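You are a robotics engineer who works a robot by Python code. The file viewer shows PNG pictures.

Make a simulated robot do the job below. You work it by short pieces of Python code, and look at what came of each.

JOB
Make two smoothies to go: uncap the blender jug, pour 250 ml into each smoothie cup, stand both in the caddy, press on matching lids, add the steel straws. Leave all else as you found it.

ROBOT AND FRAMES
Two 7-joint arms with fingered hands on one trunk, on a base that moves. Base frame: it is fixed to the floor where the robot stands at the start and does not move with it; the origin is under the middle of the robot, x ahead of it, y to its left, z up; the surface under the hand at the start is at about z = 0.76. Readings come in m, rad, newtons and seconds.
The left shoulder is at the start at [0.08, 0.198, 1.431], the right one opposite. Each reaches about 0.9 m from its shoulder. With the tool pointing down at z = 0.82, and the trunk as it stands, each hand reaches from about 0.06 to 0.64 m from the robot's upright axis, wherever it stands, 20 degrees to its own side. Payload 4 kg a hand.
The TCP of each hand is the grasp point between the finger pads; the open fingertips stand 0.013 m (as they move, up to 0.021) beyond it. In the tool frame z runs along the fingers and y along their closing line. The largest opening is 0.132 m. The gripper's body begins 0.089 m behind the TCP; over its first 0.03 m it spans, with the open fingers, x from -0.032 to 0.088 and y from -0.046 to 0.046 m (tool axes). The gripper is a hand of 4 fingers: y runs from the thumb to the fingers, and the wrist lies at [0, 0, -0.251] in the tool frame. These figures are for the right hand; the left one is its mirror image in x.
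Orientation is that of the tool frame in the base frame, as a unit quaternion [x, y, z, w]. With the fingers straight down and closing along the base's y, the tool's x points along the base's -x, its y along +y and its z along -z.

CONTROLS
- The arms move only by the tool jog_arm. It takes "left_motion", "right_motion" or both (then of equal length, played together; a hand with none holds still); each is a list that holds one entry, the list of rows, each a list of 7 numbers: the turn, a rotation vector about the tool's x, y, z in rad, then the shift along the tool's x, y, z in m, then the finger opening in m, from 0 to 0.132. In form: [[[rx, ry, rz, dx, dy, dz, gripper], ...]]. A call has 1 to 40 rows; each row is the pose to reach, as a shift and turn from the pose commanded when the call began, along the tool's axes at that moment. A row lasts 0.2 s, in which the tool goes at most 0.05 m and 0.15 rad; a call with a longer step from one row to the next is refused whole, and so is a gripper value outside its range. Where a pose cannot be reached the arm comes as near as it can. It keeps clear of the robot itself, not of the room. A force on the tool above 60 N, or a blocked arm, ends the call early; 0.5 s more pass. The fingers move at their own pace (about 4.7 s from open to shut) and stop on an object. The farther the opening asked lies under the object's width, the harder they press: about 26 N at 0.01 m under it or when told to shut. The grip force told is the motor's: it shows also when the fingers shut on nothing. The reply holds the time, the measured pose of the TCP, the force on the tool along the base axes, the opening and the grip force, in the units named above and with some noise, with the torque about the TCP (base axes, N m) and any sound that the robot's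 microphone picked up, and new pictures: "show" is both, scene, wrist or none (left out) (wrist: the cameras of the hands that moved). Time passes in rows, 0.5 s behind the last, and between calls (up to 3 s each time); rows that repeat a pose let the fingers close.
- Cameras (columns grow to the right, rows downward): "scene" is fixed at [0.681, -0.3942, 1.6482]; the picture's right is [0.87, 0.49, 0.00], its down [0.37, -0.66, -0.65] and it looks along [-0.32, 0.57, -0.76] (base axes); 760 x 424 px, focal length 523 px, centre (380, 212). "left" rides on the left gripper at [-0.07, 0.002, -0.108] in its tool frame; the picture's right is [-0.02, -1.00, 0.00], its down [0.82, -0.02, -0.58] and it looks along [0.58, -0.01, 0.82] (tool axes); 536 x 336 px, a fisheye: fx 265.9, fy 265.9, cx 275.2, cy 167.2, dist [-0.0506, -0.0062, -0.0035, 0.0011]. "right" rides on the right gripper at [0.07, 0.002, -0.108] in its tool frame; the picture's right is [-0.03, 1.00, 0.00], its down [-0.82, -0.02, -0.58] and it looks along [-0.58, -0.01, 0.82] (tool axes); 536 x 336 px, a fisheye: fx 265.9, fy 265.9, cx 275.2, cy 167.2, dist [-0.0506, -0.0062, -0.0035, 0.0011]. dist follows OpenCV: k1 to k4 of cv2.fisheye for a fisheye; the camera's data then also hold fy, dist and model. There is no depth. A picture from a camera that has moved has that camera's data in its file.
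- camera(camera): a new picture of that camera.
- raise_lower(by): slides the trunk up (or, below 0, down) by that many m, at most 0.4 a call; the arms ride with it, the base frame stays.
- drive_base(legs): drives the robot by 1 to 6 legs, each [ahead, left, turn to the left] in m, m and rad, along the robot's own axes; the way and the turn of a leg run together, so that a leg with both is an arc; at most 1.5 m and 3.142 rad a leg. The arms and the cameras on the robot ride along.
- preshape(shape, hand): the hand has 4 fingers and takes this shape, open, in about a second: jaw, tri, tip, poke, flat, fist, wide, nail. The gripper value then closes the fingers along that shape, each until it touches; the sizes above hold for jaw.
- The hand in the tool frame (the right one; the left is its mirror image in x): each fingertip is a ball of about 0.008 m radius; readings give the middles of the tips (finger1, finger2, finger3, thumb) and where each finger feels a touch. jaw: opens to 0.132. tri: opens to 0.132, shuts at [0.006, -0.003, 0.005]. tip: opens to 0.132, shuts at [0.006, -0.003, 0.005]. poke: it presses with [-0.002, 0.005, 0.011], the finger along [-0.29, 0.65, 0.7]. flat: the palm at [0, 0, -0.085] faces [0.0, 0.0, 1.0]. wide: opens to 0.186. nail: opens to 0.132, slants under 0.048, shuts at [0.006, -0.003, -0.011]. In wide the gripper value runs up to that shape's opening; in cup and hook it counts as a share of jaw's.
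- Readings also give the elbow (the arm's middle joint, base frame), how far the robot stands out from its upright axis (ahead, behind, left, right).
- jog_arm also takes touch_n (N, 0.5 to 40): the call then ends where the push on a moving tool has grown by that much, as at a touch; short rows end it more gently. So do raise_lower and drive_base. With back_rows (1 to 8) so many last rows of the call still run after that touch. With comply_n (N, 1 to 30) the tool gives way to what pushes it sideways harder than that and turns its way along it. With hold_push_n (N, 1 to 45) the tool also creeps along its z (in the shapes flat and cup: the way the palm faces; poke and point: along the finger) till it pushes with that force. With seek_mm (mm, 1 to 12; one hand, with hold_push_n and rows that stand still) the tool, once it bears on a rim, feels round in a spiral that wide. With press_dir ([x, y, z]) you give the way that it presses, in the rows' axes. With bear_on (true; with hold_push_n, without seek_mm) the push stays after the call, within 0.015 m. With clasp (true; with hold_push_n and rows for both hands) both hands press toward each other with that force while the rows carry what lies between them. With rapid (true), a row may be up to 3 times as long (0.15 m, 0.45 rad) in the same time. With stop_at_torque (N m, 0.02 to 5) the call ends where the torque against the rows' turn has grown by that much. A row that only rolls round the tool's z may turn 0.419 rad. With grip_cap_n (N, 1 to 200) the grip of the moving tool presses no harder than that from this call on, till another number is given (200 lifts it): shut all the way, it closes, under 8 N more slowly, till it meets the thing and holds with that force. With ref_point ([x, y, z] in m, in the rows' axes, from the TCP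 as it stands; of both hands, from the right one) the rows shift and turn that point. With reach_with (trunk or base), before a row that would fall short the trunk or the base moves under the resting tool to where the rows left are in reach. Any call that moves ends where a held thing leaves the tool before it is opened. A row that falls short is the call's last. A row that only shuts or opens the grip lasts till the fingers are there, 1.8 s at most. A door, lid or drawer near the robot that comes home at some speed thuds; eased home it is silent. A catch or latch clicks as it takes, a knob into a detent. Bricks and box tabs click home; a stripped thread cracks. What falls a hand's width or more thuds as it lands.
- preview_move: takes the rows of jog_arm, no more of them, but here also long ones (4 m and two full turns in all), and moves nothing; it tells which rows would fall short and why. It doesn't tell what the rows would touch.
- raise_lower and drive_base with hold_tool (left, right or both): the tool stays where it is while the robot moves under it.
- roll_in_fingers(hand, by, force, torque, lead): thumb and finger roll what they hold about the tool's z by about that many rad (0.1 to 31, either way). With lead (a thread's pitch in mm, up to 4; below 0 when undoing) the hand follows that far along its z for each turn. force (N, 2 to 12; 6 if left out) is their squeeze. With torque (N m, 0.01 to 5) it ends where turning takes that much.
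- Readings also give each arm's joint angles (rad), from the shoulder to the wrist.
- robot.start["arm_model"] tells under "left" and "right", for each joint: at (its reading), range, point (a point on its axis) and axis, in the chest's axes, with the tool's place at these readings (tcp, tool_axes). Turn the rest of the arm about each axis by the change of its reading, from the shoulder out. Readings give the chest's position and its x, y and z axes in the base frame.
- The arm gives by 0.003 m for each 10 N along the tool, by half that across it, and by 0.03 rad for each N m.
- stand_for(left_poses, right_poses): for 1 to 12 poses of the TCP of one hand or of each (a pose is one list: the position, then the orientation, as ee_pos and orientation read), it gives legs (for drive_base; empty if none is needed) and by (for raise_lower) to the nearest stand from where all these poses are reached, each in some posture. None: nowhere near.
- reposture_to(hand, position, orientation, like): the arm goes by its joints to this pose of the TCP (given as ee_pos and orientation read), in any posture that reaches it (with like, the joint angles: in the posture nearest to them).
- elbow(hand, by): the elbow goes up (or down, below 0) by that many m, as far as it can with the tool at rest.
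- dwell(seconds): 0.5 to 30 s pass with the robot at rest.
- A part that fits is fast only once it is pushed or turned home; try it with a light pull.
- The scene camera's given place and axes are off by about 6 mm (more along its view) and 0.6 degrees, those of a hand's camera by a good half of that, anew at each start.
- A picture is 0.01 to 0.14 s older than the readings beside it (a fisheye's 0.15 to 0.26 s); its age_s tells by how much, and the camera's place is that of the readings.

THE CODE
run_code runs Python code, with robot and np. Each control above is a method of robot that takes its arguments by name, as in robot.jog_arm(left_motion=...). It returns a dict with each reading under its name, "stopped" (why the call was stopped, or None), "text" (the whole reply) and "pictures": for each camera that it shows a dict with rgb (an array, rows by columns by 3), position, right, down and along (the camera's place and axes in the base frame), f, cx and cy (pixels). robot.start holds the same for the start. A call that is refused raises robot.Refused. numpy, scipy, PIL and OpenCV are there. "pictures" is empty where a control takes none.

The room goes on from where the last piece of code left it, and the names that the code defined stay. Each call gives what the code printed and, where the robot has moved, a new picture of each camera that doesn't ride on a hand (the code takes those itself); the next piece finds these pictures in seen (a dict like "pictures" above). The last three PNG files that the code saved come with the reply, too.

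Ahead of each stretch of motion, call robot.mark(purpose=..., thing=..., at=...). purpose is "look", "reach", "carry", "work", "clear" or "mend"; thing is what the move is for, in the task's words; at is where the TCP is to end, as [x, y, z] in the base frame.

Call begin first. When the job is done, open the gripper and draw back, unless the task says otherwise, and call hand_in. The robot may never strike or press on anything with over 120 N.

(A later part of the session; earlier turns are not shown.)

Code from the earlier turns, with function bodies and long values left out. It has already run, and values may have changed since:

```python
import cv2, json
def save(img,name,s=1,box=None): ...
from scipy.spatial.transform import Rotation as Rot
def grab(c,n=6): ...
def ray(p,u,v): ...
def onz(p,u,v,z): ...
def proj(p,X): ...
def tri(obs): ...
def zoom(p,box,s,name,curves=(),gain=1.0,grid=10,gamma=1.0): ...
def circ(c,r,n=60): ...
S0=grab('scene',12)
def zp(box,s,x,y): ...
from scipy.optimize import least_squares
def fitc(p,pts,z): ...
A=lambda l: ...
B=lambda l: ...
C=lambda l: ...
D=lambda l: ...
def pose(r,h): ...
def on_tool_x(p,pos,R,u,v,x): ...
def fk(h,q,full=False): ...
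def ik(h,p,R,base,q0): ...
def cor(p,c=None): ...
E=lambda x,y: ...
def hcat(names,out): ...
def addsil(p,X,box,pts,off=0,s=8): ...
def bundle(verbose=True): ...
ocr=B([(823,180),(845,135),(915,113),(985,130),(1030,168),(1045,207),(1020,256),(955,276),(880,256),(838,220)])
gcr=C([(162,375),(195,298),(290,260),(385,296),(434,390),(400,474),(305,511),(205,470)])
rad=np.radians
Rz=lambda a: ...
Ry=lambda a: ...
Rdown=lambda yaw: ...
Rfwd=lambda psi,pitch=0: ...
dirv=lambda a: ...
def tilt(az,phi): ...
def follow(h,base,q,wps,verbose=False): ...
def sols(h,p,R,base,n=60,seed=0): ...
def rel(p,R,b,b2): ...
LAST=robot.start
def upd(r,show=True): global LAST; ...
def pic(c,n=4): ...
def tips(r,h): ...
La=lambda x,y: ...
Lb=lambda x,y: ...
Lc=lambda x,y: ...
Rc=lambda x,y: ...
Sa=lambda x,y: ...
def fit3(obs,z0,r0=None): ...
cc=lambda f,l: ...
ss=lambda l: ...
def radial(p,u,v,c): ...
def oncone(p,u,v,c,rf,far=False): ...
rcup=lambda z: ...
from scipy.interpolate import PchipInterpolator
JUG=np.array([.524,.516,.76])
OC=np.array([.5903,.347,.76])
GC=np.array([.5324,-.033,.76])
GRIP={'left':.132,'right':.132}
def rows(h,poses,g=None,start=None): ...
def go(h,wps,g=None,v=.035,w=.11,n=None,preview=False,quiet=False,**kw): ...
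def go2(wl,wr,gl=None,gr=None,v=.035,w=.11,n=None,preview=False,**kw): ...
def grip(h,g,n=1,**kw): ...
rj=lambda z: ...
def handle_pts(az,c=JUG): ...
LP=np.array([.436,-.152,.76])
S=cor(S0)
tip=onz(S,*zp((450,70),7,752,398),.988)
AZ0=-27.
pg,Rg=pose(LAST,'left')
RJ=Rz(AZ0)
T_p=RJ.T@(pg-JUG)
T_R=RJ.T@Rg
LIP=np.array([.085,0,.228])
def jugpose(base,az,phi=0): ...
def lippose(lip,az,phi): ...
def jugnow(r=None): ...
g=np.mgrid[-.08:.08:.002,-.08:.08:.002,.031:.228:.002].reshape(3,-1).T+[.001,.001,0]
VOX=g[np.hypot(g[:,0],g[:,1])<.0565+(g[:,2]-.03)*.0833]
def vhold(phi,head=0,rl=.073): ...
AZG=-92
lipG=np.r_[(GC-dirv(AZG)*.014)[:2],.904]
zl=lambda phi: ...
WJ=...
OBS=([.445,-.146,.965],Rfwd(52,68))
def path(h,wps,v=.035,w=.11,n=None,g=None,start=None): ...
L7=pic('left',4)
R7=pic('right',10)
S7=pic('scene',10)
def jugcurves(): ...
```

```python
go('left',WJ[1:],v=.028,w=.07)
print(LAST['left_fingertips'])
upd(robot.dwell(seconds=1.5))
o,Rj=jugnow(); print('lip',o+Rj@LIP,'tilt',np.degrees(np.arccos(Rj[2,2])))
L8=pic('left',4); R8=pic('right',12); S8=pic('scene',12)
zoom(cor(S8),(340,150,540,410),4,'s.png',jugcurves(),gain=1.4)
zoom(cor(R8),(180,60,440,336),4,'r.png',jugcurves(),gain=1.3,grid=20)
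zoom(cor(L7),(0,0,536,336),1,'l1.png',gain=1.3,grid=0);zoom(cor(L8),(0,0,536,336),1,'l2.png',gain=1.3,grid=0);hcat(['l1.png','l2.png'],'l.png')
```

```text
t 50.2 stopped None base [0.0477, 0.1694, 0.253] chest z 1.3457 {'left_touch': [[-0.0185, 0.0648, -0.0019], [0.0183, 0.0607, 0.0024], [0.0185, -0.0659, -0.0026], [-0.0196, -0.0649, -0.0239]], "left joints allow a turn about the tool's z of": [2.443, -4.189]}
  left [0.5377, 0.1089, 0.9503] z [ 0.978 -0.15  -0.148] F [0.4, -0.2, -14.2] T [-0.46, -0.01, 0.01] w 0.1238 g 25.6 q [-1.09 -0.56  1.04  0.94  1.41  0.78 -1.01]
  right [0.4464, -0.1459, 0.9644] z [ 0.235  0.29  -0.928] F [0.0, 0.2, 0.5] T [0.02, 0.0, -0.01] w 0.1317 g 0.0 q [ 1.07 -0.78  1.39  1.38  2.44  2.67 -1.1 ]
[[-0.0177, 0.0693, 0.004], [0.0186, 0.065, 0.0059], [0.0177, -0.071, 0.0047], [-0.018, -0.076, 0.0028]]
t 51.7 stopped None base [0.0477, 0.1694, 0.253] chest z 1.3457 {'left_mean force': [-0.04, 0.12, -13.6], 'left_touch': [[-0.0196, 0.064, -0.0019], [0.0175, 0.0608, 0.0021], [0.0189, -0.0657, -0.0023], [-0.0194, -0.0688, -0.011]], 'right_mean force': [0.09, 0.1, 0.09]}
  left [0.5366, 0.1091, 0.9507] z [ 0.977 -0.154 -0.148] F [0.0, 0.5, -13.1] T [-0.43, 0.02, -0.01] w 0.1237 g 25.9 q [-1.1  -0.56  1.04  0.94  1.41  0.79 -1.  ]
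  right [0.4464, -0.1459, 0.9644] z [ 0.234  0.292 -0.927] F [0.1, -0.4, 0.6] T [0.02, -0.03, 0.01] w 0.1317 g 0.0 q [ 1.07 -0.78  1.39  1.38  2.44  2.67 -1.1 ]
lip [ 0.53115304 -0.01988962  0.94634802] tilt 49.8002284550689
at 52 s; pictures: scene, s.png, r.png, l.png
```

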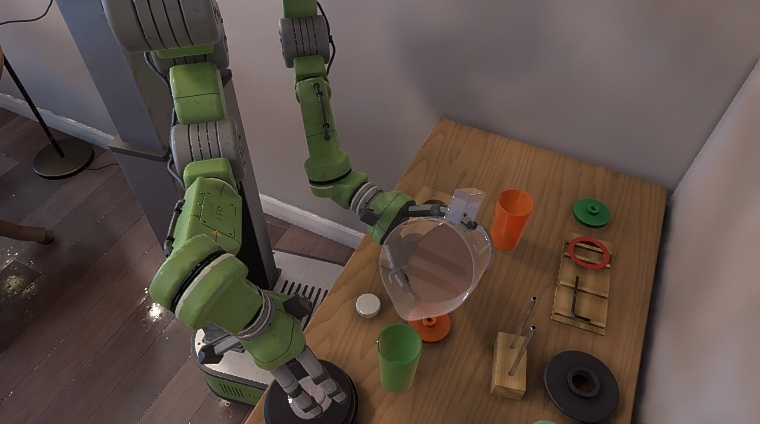

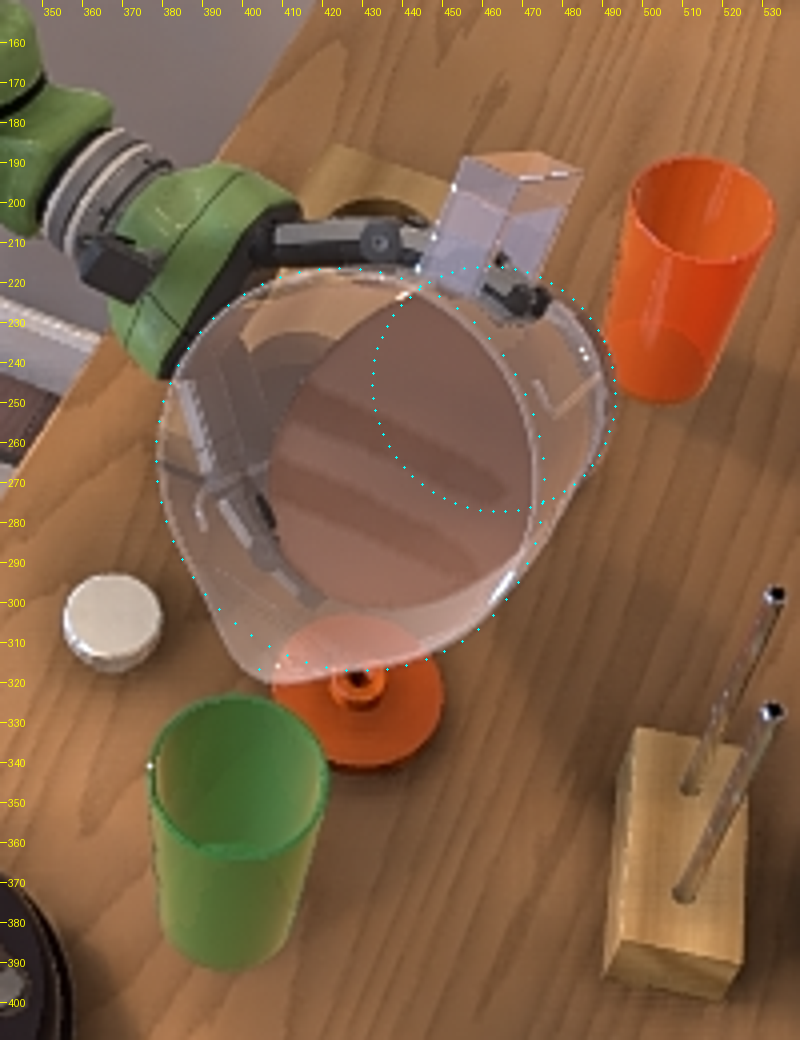

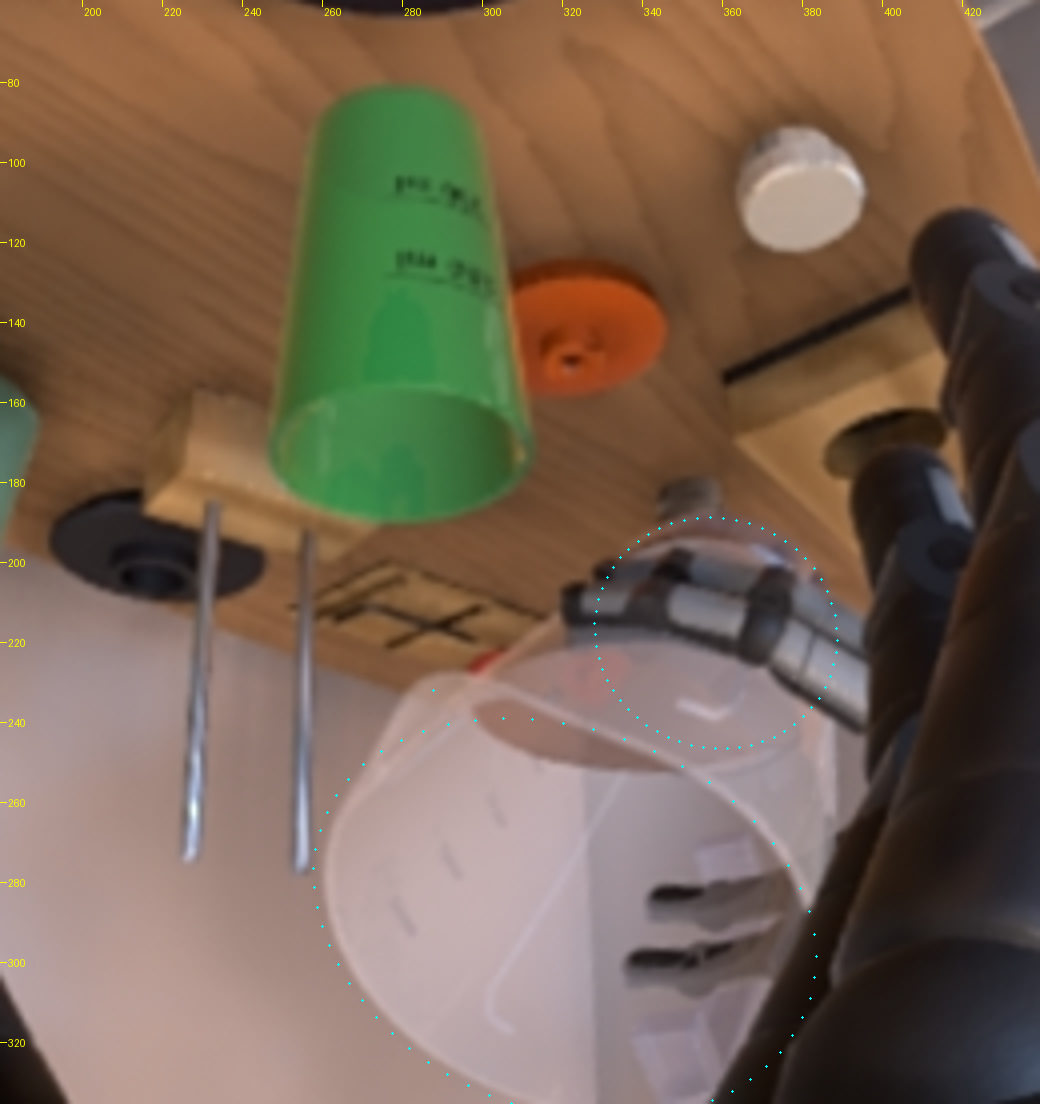

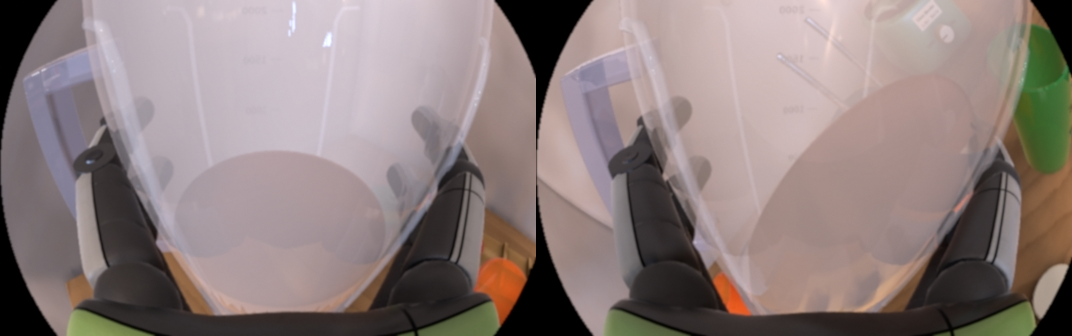

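```python
from scipy.spatial import cKDTree
def fitjug(obs,tipobs,prior=.01):
    o0,Rj0=jugnow(); c0=o0+Rj0@[0,0,.13]
    def mk(x):
        Rj=Rj0@Rot.from_rotvec(x[:3]).as_matrix(); return c0+Rj0@x[3:6]-Rj@[0,0,.13],Rj
    def res(x):
        o,Rj=mk(x); r=[x[:3]/.04,x[3:6]/.004,[(x[6]-.075)/.001,(x[7]-.087)/.004]]
        for p,z,rr,pts in obs:
            uv=proj(p,circ([0,0,z],rr or x[6],720)@Rj.T+o); pts=np.array(pts); i=cKDTree(uv).query(pts)[1]
            t=uv[(i+1)%720]-uv[i-1]; t/=np.linalg.norm(t,axis=1)[:,None]; d=pts-uv[i]
            r.append((d[:,0]*t[:,1]-d[:,1]*t[:,0])/.8)
        for p,uv in tipobs: r.append((proj(p,o+Rj@[x[7],0,.228])-uv)/1.2)
        return np.concatenate(r)
    s=least_squares(res,np.r_[np.zeros(6),.075,.087],x_scale=.003); print(s.x.round(4),s.fun.round(1)); return mk(s.x),s.x
zs=lambda l:[zp((340,150),4,*q) for q in l]; zr=lambda l:[zp((180,60),4,*q) for q in l]
Sc,Rc_=cor(S8),cor(R8)
(o,Rj),x=fitjug([(Sc,.228,None,zs([(345,268),(270,285),(203,338),(163,420),(158,480),(178,560),(450,634),(506,581),(535,500),(527,410),(482,329),(420,283)])),
  (Rc_,.228,None,zr([(323,870),(334,940),(379,1026),(460,1092),(726,1086),(791,1011),(809,920),(781,849),(716,779),(620,724)])),
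  (Sc,0.002,.058,zs([(612,400),(595,345),(560,300),(603,450)]))],[(Sc,zs([(258,680)])[0]),(Rc_,zr([(432,676)])[0])])
print('lip',o+Rj@[x[7],0,.228],'tilt',np.degrees(np.arccos(Rj[2,2])),'az',np.degrees(np.arctan2(Rj[1,2],Rj[0,2])),'roll',np.degrees(np.arcsin(Rj[2,1])))
print('cup',fitc(Rc_,zr([(269,455),(300,408),(400,381),(500,407),(536,455),(500,498),(400,523),(305,500)]),.885))
print('lines',[oncone(Rc_,*q,GC,rcup) for q in zr([(410,274),(470,288),(410,199),(400,381),(400,85+3)])])
# liquid level: two views of the free surface's front tip
for z in [.905,.91,.915,.92,.925]:
    print(z,[np.round((lambda q:np.hypot(q[0],q[1])-(.0565+(q[2]-.03)*.0833))(Rj.T@(onz(Sc,*u,z)-o)),4) for u in zs([(267,480),(290,560),(340,598),(400,607),(300,390)])], ((VOX@Rj.T+o)[:,2]<z).sum()*.008)
```

```text
[ 0.0108 -0.0104  0.0063  0.0019 -0.0001 -0.0006  0.0741  0.0879] [ 0.3 -0.3  0.2  0.5 -0.  -0.2 -0.9  0.2 -1.   0.4  1.4  0.9  0.2 -1.2
  2.7  1.7  0.9 -0.3 -1.8 -2.2  1.7  0.8 -2.8 -4.7  0.6  3.6  1.5  0.4
 -1.  -3.3  0.9  1.7  0.8  0.6 -0.8 -0.5 -0.6  0.2]
lip [ 0.53044323 -0.0225199   0.94361764] tilt 49.20609042501391 az -92.98936631714221 roll 0.48383161384727863
cup [ 5.30e-01 -3.31e-02  8.85e-01  3.57e-02  5.00e-04]
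lines [array([ 0.5082, -0.0561,  0.8467]), array([ 0.4998, -0.0405,  0.8458]), array([ 0.5088, -0.0544,  0.8165]), array([ 0.5092, -0.0598,  0.8831]), array([ 0.5121, -0.0537,  0.7619])]
0.905 [np.float64(0.007), np.float64(0.0059), np.float64(0.0047), np.float64(0.0039), np.float64(0.0049)] 446.464
0.91 [np.float64(0.0043), np.float64(0.0033), np.float64(0.0024), np.float64(0.002), np.float64(0.0025)] 524.808
0.915 [np.float64(0.0015), np.float64(0.0006), np.float64(0.0002), np.float64(0.0003), np.float64(0.0001)] 608.672
0.92 [np.float64(-0.0012), np.float64(-0.002), np.float64(-0.0021), np.float64(-0.0015), np.float64(-0.0022)] 697.936
0.925 [np.float64(-0.004), np.float64(-0.0047), np.float64(-0.0043), np.float64(-0.0032), np.float64(-0.0045)] 790.648
at 52 s; pictures: none, as the robot has not moved
```

```python
pg,Rg=pose(LAST,'left'); T_p0,T_R0=T_p,T_R
T_p=Rj.T@(pg-o); T_R=Rj.T@Rg; LIP=np.array([.087,0,.228])
GC=np.array([.5315,-.033,.76]); lipG=np.r_[(GC-dirv(AZG)*.014)[:2],.904]
def phinow(): return np.degrees(np.arccos(jugnow()[1][2,2]))
def tiltto(lip,az,phis,**kw):
    ps=[lippose([*lip[:2],zl(f)],az,f) for f in phis]
    return upd(robot.jog_arm(left_motion=rows('left',ps),**kw),False)
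def snap(c):
    p=dict(robot.camera(camera=c)['pictures'][c]); p['cam']=c; p['rgb']=p['rgb'].astype(float); return p
def polymask(p,pts):
    m=np.zeros(p['rgb'].shape[:2],np.uint8); cv2.fillConvexPoly(m,cv2.convexHull(np.round(proj(p,pts)).astype(np.int32)),1); return m>0
mG=polymask(Rc_,circ([*GC[:2],.885],.031))
def changed(p,ref,m,th=14):
    d=cv2.GaussianBlur(p['rgb']-ref['rgb'],(0,0),1); return int(((d[...,0]-d[...,1])[m]>th).sum())
robot.mark(purpose='work',thing='pour 250 ml into the green smoothie cup',at=lippose(lipG,AZG,70)[0].tolist())
tiltto(lipG,AZG,[51,53,55,57,58.5,59.5])
LOG=[]; f=59.5
while True:
    pr_=snap('right'); c=changed(pr_,R8,mG); LOG.append((LAST['t'],phinow(),LAST['left_ft_force'][2],pr_))
    print(LAST['t'],round(phinow(),1),LAST['left_ft_force'][2],LAST['left_wrist_torque'],c)
    if c>15 or f>=66.5: break
    f+=1.5; tiltto(lipG,AZG,[f-.75,f])
ps_=snap('scene'); pr_=snap('right'); pl_=snap('left')
zoom(cor(ps_),(360,230,500,410),5,'a.png',gain=1.4); zoom(cor(pr_),(230,70,400,250),5,'b.png',gain=1.3,grid=20); hcat(['a.png','b.png'],'s.png')
o,Rj=jugnow(); print('lip',o+Rj@LIP)
```

```text
54.0 59.8 -13.7 [-0.39, 0.01, 0.0] 0
55.1 61.0 -13.9 [-0.37, 0.01, 0.03] 0
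56.2 62.6 -13.4 [-0.37, -0.03, -0.01] 0
57.4 64.1 -13.6 [-0.37, 0.01, 0.0] 275
lip [ 0.53120887 -0.02066892  0.90340072]
at 58 s; pictures: scene, s.png
```

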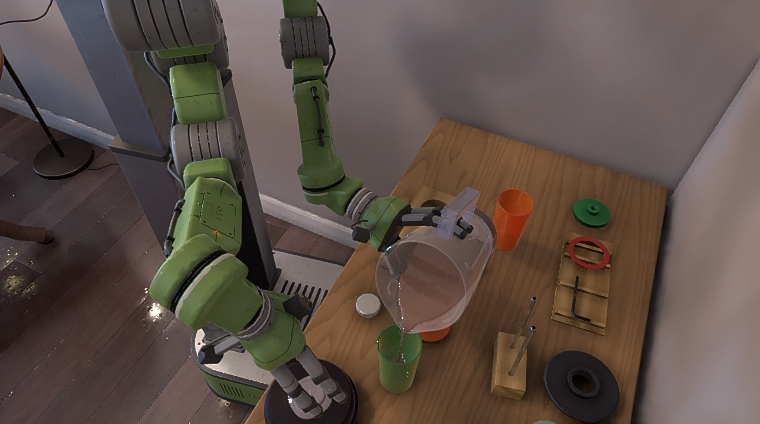

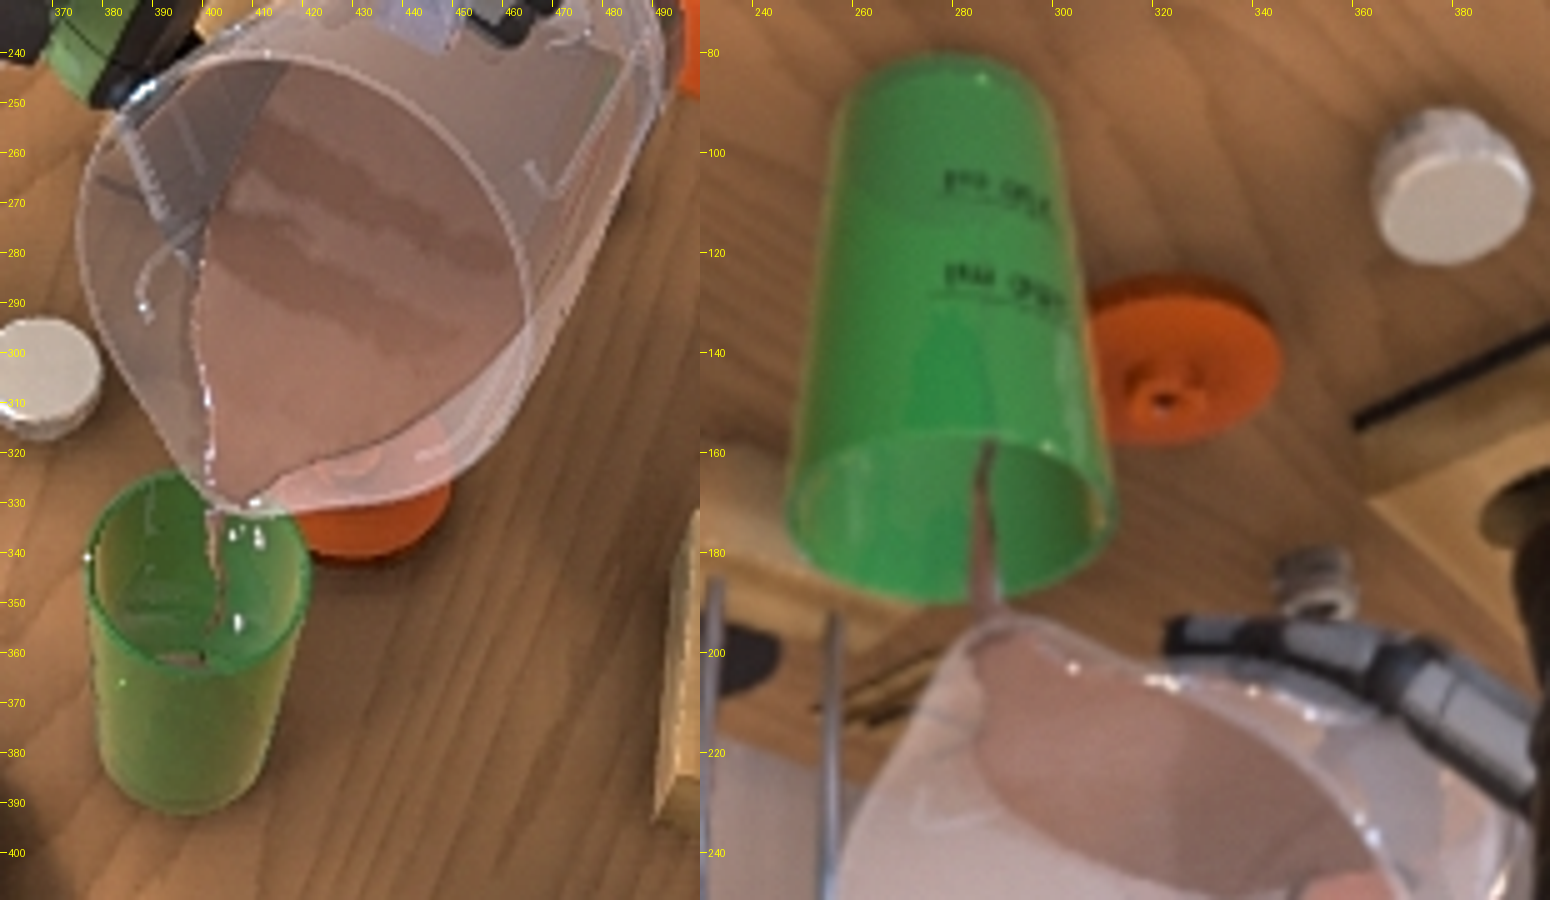

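```python
rin=lambda z:rcup(z)-.0018
def levelmap(p,c,sel):
    m=polymask(p,circ([*c[:2],.885],.0305)); vs,us=np.nonzero(m); k=sel(us,vs); us,vs=us[k],vs[k]
    zh=np.array([oncone(p,u,v,c,lambda z:np.where(z<.885,rin(z),0),far=True)[2] for u,v in zip(us,vs)])
    return us,vs,zh
cS=fitc(cor(S0),gcr,.885)
LMG=levelmap(Sc,cS,lambda u,v:(u<397)&(v>330))
def level(img,LM,feat,th):
    us,vs,zh=LM; a=feat(img[vs,us].astype(float))>th
    zz=np.arange(.76,.885,.0005); e=np.array([((zh<z)!=a).sum() for z in zz]); return zz[e<=e.min()+1].mean(),e.min()
fG=lambda c:(c[...,0]-c[...,1])/(c.sum(-1)+1)
def ml(z): return 250+(z-.849)*3400
def report(LM,feat,th):
    p=snap('scene'); z,e=level(p['rgb'],LM,feat,th); print(LAST['t'],'phi',round(phinow(),1),'Fz',LAST['left_ft_force'][2],'z',round(z,4),'ml',round(ml(z)),'err',e); return p,z
report(LMG,fG,0)
tiltto(lipG,AZG,[65,66]); report(LMG,fG,0)
tiltto(lipG,AZG,[66.5,67]); ps_,z=report(LMG,fG,0)
pr_=snap('right')
def showG():
    zoom(cor(ps_),(365,300,445,400),9,'a.png',gain=1.4); zoom(cor(pr_),(235,70,335,220),6,'b.png',gain=1.3,grid=20)
    d=dict(pr_); d['rgb']=128+6*cv2.GaussianBlur(pr_['rgb']-R8['rgb'],(0,0),1); zoom(d,(235,70,335,220),6,'c.png',grid=20); hcat(['a.png','b.png','c.png'],'s.png')
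showG()
```

```text
57.4 phi 64.1 Fz -13.6 z 0.78 ml 15 err 34
62.6 phi 65.9 Fz -12.6 z 0.784 ml 29 err 34
63.8 phi 67.0 Fz -12.6 z 0.7972 ml 74 err 36
at 64 s; pictures: scene, s.png
```

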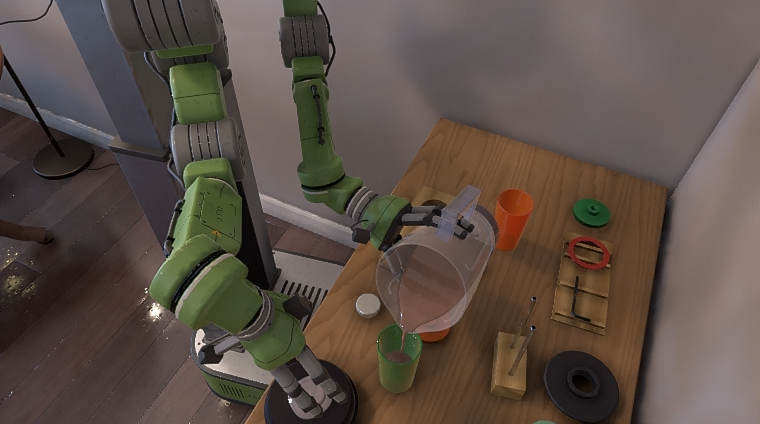

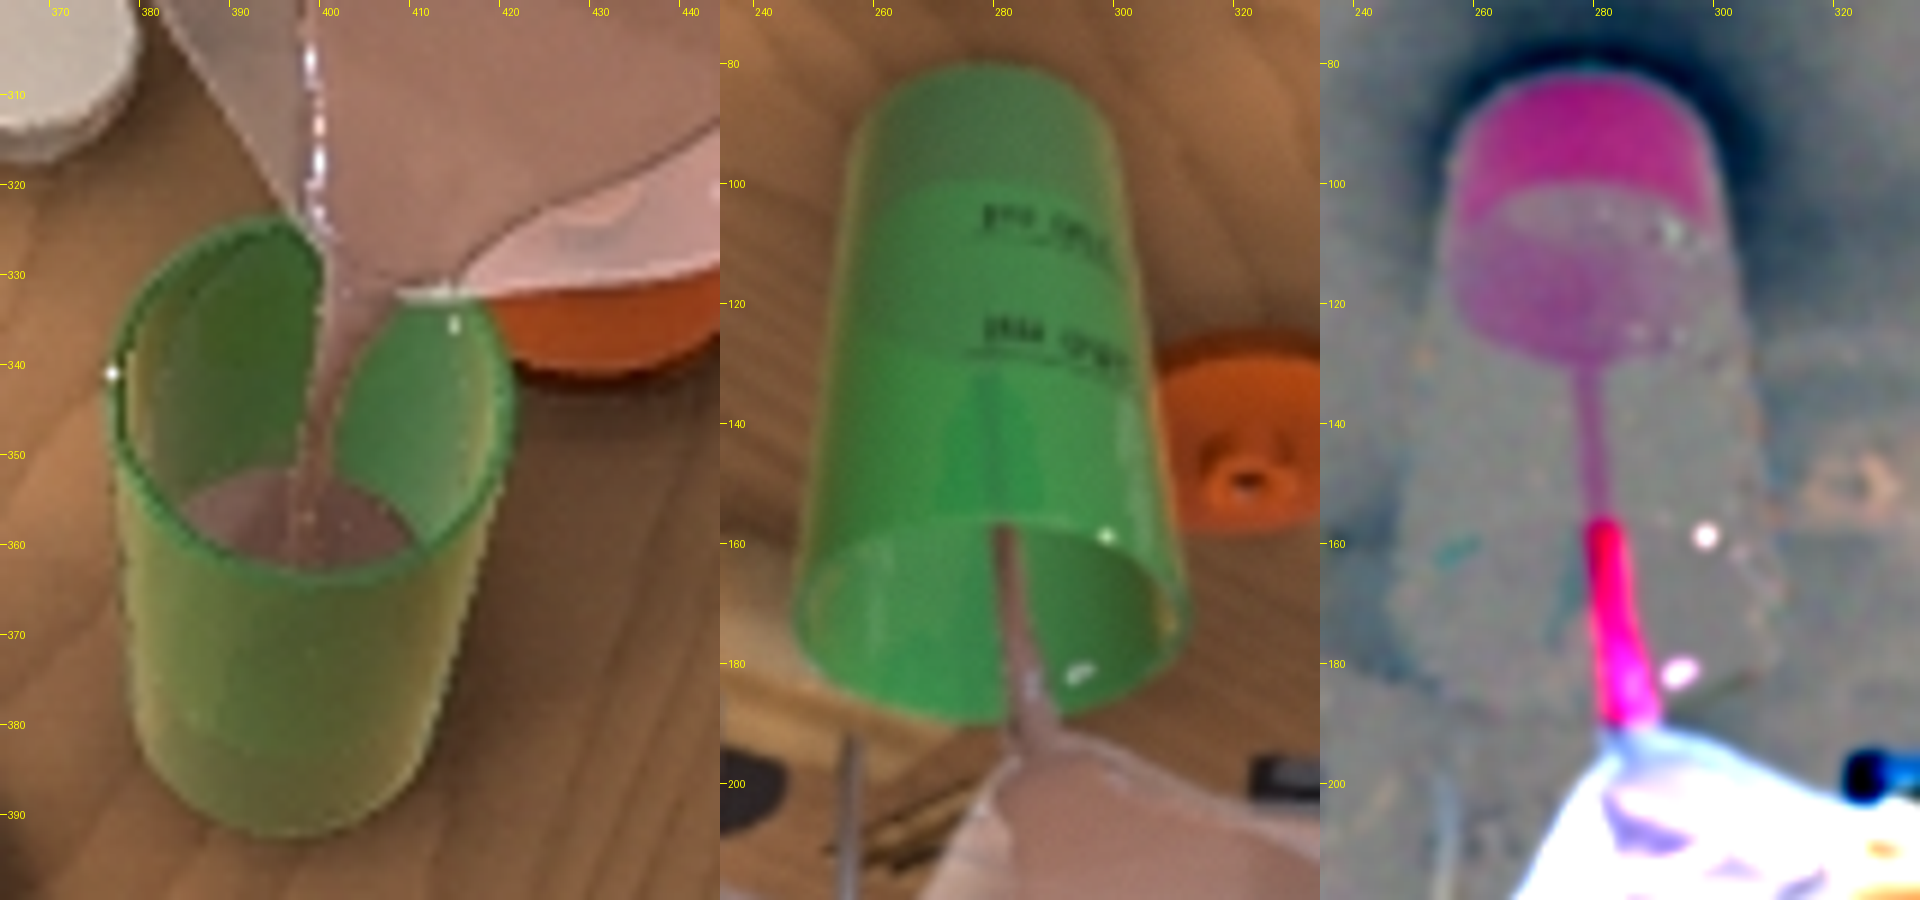

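```python
vv=np.arange(86,152); zz_=np.array([oncone(Rc_,271.5,v,np.array([.53,-.0331]),rcup)[2] for v in vv])
z150=oncone(Rc_,282,109.3,np.array([.53,-.0331]),rcup)[2]; z250=oncone(Rc_,282,128.3,np.array([.53,-.0331]),rcup)[2]
def mlG(p):
    d=p['rgb']-R8['rgb']; pf=(d[:,268:276,0]-d[:,268:276,1]).mean(1)
    g=np.array([pf[v-3:v].mean()-pf[v+1:v+4].mean() for v in vv]); i=np.argmax(g[2:-2])+2
    w=np.maximum(g[i-2:i+3]-.5*g[i],0); v=(vv[i-2:i+3]*w).sum()/w.sum()
    return 150+100*(np.interp(v,vv,zz_)-z150)/(z250-z150),g[i]
def snapt(c):
    r=robot.camera(camera=c); p=dict(r['pictures'][c]); p['cam']=c; p['rgb']=p['rgb'].astype(float); return p,r
import re,time
def tiltback(lip,az,f,to=56):
    n=max(2,int(np.ceil((f-to)/5))); return tiltto(lip,az,list(np.linspace(f,to+1,n+1)[1:])+[to])
H=[]; f=67.; t0=time.time(); dV=0
try:
  for it in range(70):
    pr_,r=snapt('right'); V,gq=mlG(pr_); H.append(V)
    k=min(3,len(H)-1); dV=(H[-1]-H[-1-k])/k if k else None
    print(round(time.time()-t0,2),r['taken'],f,round(V),round(gq,1),dV and round(dV,1))
    if V+2.5*max(dV or 3,0)>=252 or gq<7: break
    if (it==0 and V<200) or (k>=3 and dV<(5 if V<200 else 2.2) and V<236):
        f+=1.5 if V<185 else .8 if V<220 else .5; tiltto(lipG,AZG,[f]); H=[]
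finally:
    tiltback(lipG,AZG,f)
fG_end=f
upd(robot.dwell(seconds=1.5))
pr_=pic('right',6); ps_=pic('scene',6); print(mlG(pr_),level(ps_['rgb'],LMG,fG,0)); showG()
```

```text
59.25  67.0 153 9.7 None
79.51  68.5 166 10.2 None
86.46  68.5 170 11.6 4.0
91.44  68.5 177 11.2 5.6
96.24  68.5 180 11.8 4.8
111.08  70.0 200 12.1 None
116.83  70.0 206 12.1 6.8
121.57  70.0 214 11.5 7.3
127.93  70.0 218 12.1 6.1
134.05  70.0 225 12.0 6.2
139.01  70.0 230 11.7 5.4
143.33  70.0 234 13.2 5.2
147.63  70.0 237 12.9 3.9
151.66  70.0 241 12.1 3.6
155.88  70.0 248 14.9 4.7
t 74.8 stopped None base [0.0477, 0.1694, 0.253] chest z 1.3457 {'left_mean force': [-0.01, 0.01, -11.49], 'left_touch': [[-0.0187, 0.0642, 0.0003], [0.0182, 0.0595, 0.0047], [0.0182, -0.0671, -0.0013], [-0.0187, -0.0665, -0.0235]], 'right_mean force': [0.05, -0.13, -0.19]}
  left [0.5362, 0.1103, 0.9493] z [ 0.977 -0.126 -0.174] F [-0.6, 0.2, -11.2] T [-0.37, 0.02, 0.02] w 0.1228 g 26.0 q [-1.11 -0.56  1.09  0.89  1.43  0.83 -1.16]
  right [0.4463, -0.1459, 0.9644] z [ 0.235  0.29  -0.928] F [0.1, 0.0, 0.1] T [0.04, -0.02, 0.0] w 0.1317 g 0.0 q [ 1.07 -0.78  1.38  1.38  2.44  2.67 -1.1 ]
(np.float64(257.6273222762702), np.float64(12.708333333333334)) (np.float64(0.8499999999999901), np.int64(23))
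at 75 s; pictures: scene, s.png
```

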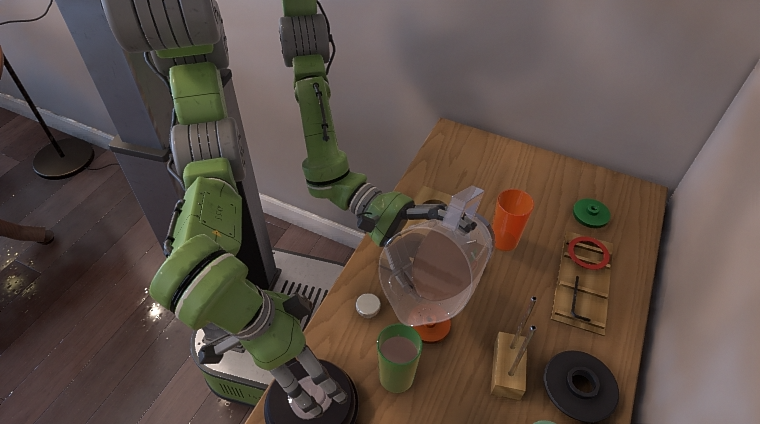

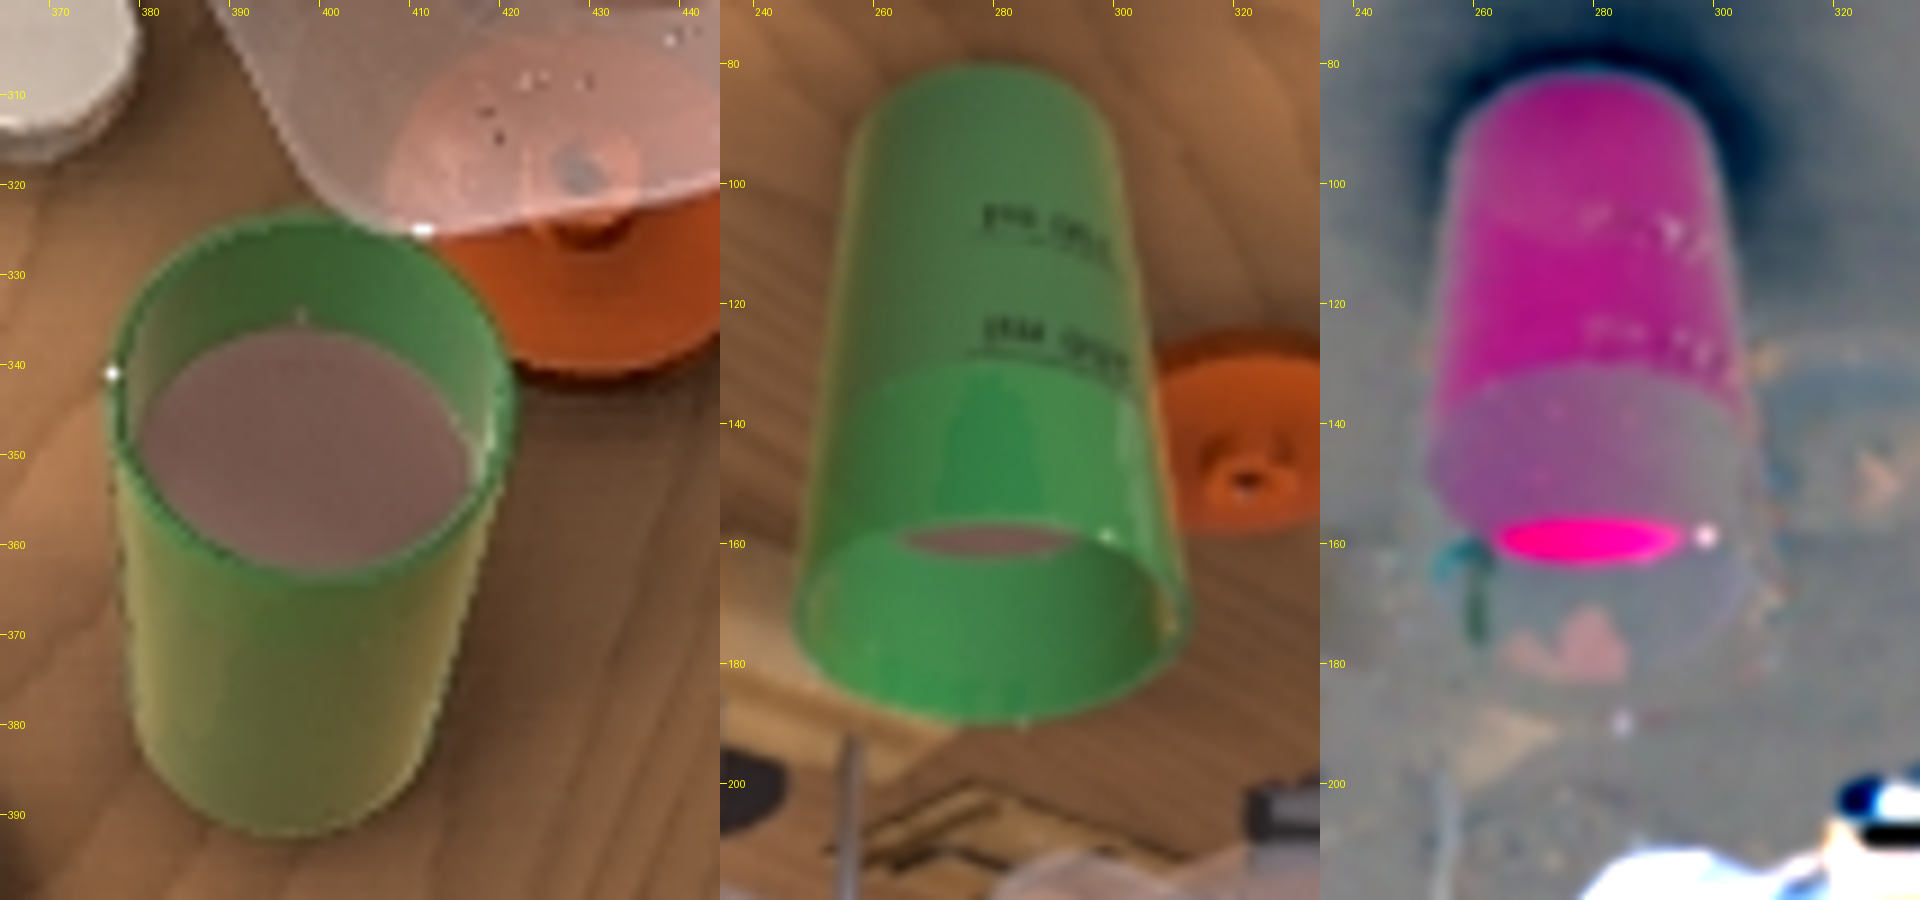

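```python
AZO=-45
lipO=np.r_[(OC-dirv(AZO)*.013)[:2],.904]
WO=[lippose([.51,.02,.985],-88,42),lippose([.49,.16,1.02],-68,36),lippose([.535,.30,1.0],-50,42),lippose([.573,.355,.95],AZO,54),lippose(lipO,AZO,64)]
for p,R in path('left',WO,v=.026,w=.065):
    Rj=R@T_R.T;o=p-Rj@T_p; pts=np.r_[circ([0,0,0],.058),circ([0,0,.06],.062),circ([0,0,.11],.083),circ([0,0,.15],.087),circ([0,0,.19],.073),circ([0,0,.228],.078),[LIP]]@Rj.T+o
    def clr(c,r,top): return np.hypot(np.maximum(np.linalg.norm(pts[:,:2]-c[:2],axis=1)-r,0),np.maximum(pts[:,2]-top,0)).min().round(3)
    print(p.round(2),'low',pts[:,2].min().round(3),clr(OC,.036,.886),clr(GC,.036,.886),clr(np.array([.69,.098]),.005,.965),'ymax',pts[:,1].max().round(2))
go('left',WO+[lippose(lipO,AZO,84)],preview=True)
cO=fitc(cor(S0),ocr,.885); print(cO,proj(Sc,cO[:3]))
LMO=levelmap(Sc,cO,lambda u,v:(u>517))
fO=lambda c:c[...,2]/(c.sum(-1)+1)
print(np.percentile(fO(ps_['rgb'][LMO[1],LMO[0]]),[5,50,90,99]),fO(ps_['rgb'][350,398]),LMO[2].min(),len(LMO[2]))
```

```text
[0.53 0.11 0.95] low 0.824 0.072 0.04 0.065 ymax 0.25
[0.53 0.12 0.96] low 0.826 0.071 0.045 0.068 ymax 0.25
[0.52 0.12 0.96] low 0.828 0.067 0.052 0.075 ymax 0.26
[0.52 0.13 0.97] low 0.831 0.063 0.063 0.084 ymax 0.27
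[0.51 0.15 0.97] low 0.834 0.058 0.079 0.096 ymax 0.28
[0.5  0.17 0.98] low 0.838 0.055 0.098 0.112 ymax 0.29
[0.48 0.19 0.98] low 0.842 0.054 0.12 0.132 ymax 0.31
[0.47 0.21 0.99] low 0.846 0.058 0.143 0.153 ymax 0.33
[0.46 0.23 0.99] low 0.849 0.065 0.166 0.169 ymax 0.35
[0.45 0.25 0.99] low 0.851 0.075 0.186 0.184 ymax 0.37
[0.44 0.28 1.  ] low 0.853 0.08 0.206 0.197 ymax 0.39
[0.44 0.3  1.  ] low 0.852 0.077 0.227 0.207 ymax 0.42
[0.44 0.32 1.  ] low 0.852 0.071 0.247 0.218 ymax 0.44
[0.44 0.35 0.99] low 0.851 0.066 0.267 0.225 ymax 0.46
[0.45 0.37 0.99] low 0.851 0.064 0.287 0.235 ymax 0.48
[0.45 0.39 0.99] low 0.85 0.066 0.304 0.246 ymax 0.5
[0.45 0.41 0.99] low 0.85 0.066 0.318 0.256 ymax 0.52
[0.46 0.43 0.98] low 0.847 0.06 0.329 0.266 ymax 0.54
[0.47 0.44 0.98] low 0.844 0.054 0.337 0.273 ymax 0.56
[0.48 0.45 0.97] low 0.84 0.05 0.339 0.277 ymax 0.57
[0.49 0.45 0.96] low 0.837 0.046 0.335 0.275 ymax 0.57
[0.49 0.45 0.95] low 0.833 0.033 0.331 0.273 ymax 0.57
[0.49 0.45 0.95] low 0.831 0.024 0.328 0.272 ymax 0.57
[0.49 0.44 0.94] low 0.83 0.018 0.326 0.271 ymax 0.57
19 every row is in reach
left fingertips at the last pose, as now bent (base frame): [[0.53, 0.435, 1.049], [0.504, 0.459, 1.041], [0.494, 0.43, 0.909], [0.519, 0.404, 0.907]]
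[5.901e-01 3.485e-01 8.850e-01 3.590e-02 2.000e-04] [515.17604365 201.53914861]
[0.09080835 0.10275326 0.13081435 0.14549199] 0.27219430485762147 0.8262 250
at 75 s; pictures: scene
```

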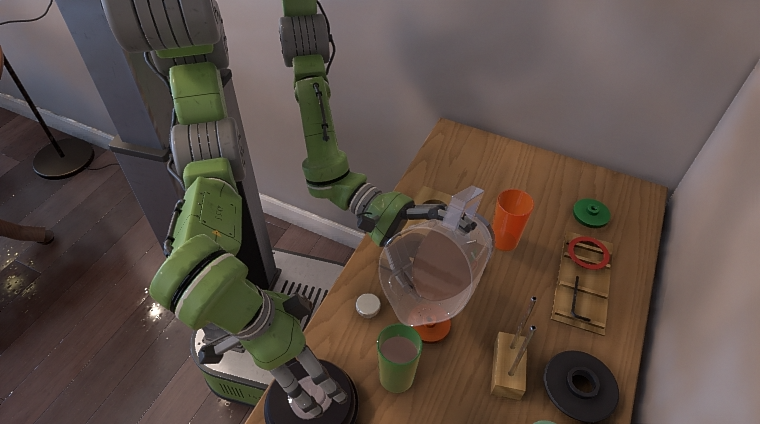

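```python
WO[-1]=lippose(lipO,AZO,63)
robot.mark(purpose='carry',thing='blender jug',at=WO[-1][0].tolist())
go('left',WO,v=.026,w=.06)
o,Rj=jugnow(); print('lip',o+Rj@LIP,lipO,phinow())
R9=pic('right',8); S9=pic('scene',8); L9=pic('left',4)
zoom(cor(S9),(440,100,560,260),5,'a.png',jugcurves(),gain=1.4)
zoom(cor(R9),(320,180,420,300),7,'b.png',jugcurves()+[circ([*OC[:2],.885],.0357,20)],gain=1.3,grid=20); hcat(['a.png','b.png'],'s.png')
zoom(cor(L9),(0,0,536,336),2,'l.png',[circ([*OC[:2],.885],.0357,20)],gain=1.3,grid=20)
```

```text
t 80.8 stopped None base [0.0477, 0.1694, 0.253] chest z 1.3459 {'left_touch': [[-0.0191, 0.0638, 0.0001], [0.0183, 0.0606, 0.0034], [0.0177, -0.0655, -0.0014], [-0.0198, -0.065, -0.0236]], "left joints allow a turn about the tool's z of": [1.92, -4.538]}
  left [0.4934, 0.4476, 0.9379] z [ 0.747  0.643 -0.168] F [0.2, 1.3, -11.8] T [-0.23, -0.27, 0.01] w 0.1228 g 26.5 q [-0.67 -0.84  1.12  1.08  1.29  1.29 -1.3 ]
  right [0.4464, -0.1443, 0.9656] z [ 0.235  0.29  -0.928] F [-0.1, -0.7, 0.6] T [-0.01, -0.01, -0.02] w 0.1317 g 0.0 q [ 1.07 -0.78  1.38  1.38  2.44  2.67 -1.1 ]
lip [0.58245549 0.35819149 0.90161507] [0.58110761 0.35619239 0.904     ] 62.466139357434294
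at 82 s; pictures: scene, s.png, l.png
```

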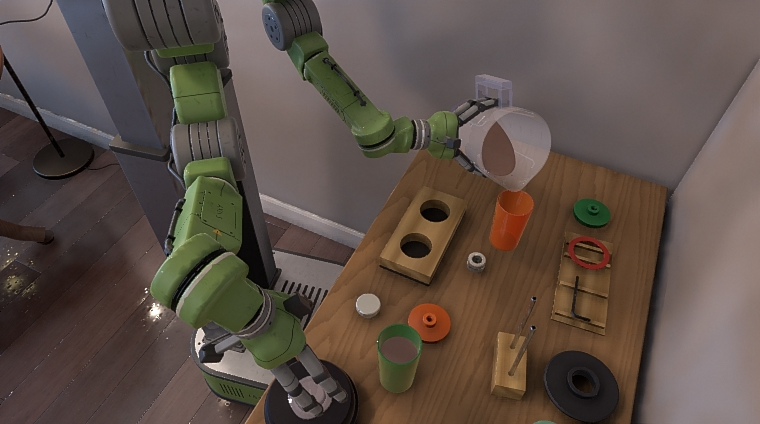

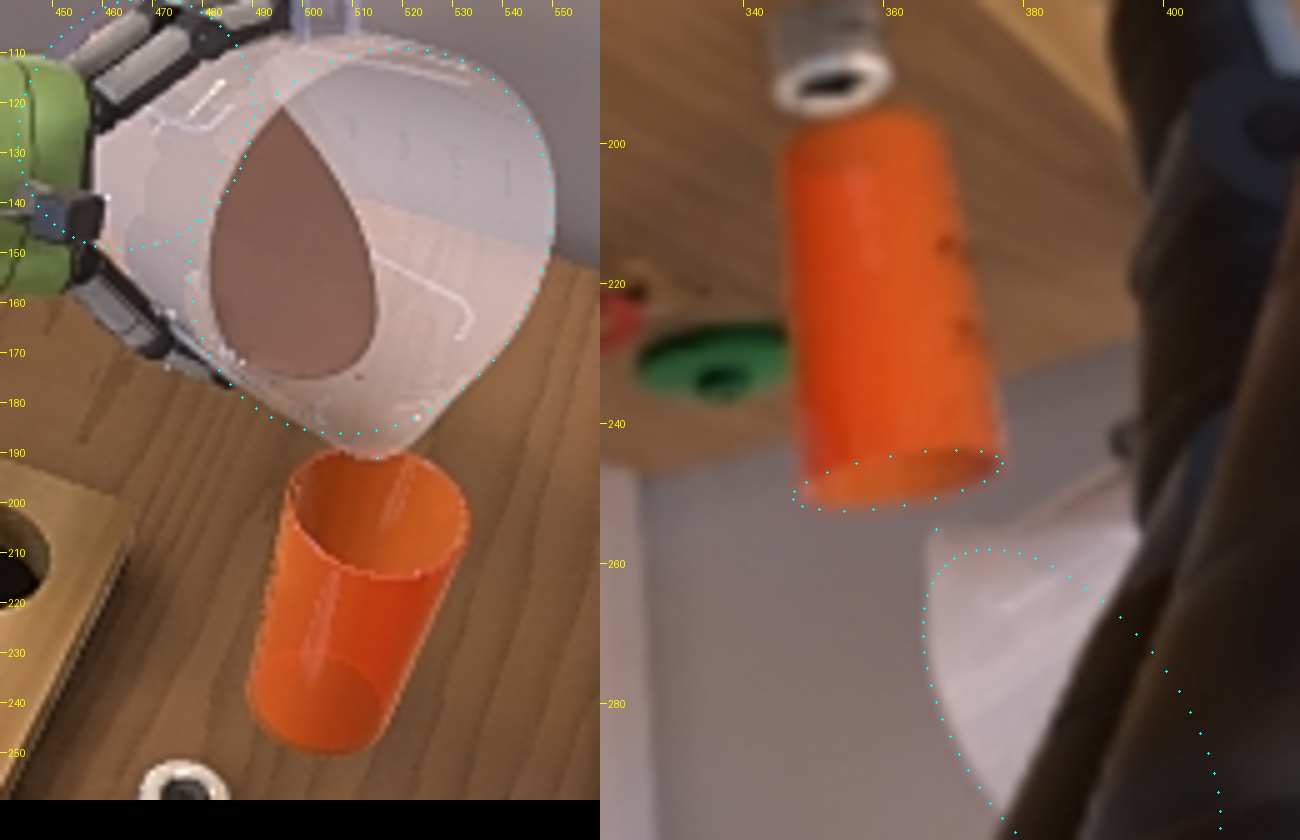

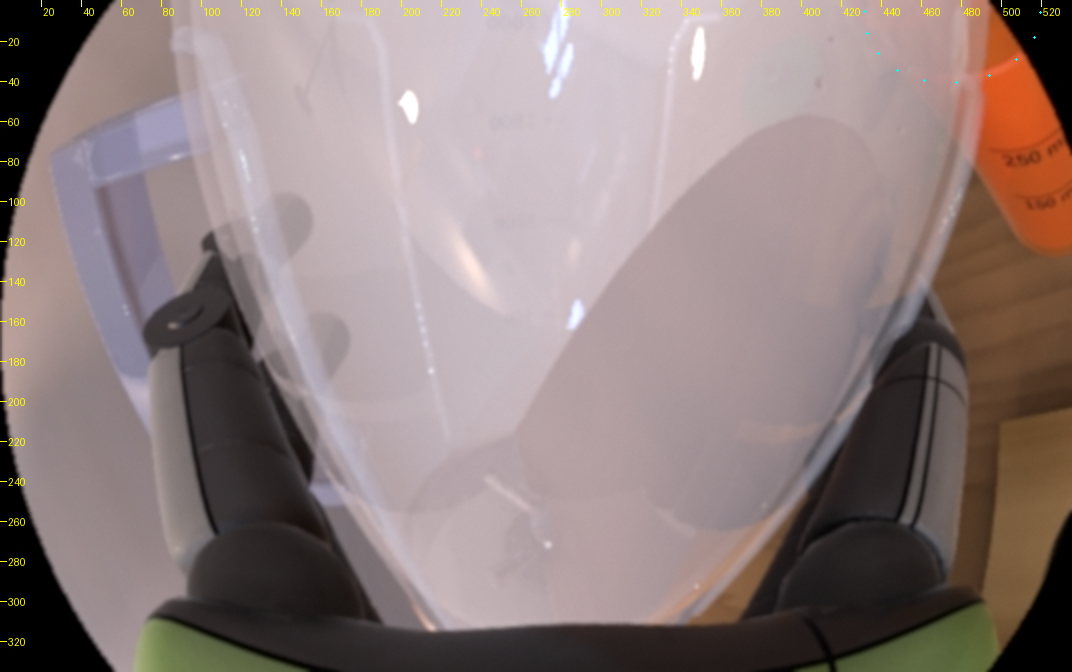

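```python
LMO=levelmap(Sc,cO,lambda u,v:((u>519)|(u<510))&(v>194)); print(LMO[2].min())
robot.mark(purpose='work',thing='pour 250 ml into the orange smoothie cup',at=lippose(lipO,AZO,77)[0].tolist())
tiltto(lipO,AZO,[63.5,65,67,69,70.5,71.5,72.3,73,73.5,74,74.4,74.8,75.1,75.3])
ps_,z=report(LMO,fO,.19); pr_=snap('right')
def showO():
    zoom(cor(ps_),(480,165,550,255),9,'a.png',gain=1.4); zoom(cor(pr_),(330,185,400,275),9,'b.png',gain=1.3,grid=10)
    d=dict(pr_); d['rgb']=128+6*cv2.GaussianBlur(pr_['rgb']-R9['rgb'],(0,0),.7); zoom(d,(330,185,400,275),9,'c.png',grid=10); hcat(['a.png','b.png','c.png'],'s.png')
showO()
```

```text
0.8215
85.8 phi 75.6 Fz -9.6 z 0.791 ml 53 err 0
at 86 s; pictures: scene, s.png
```

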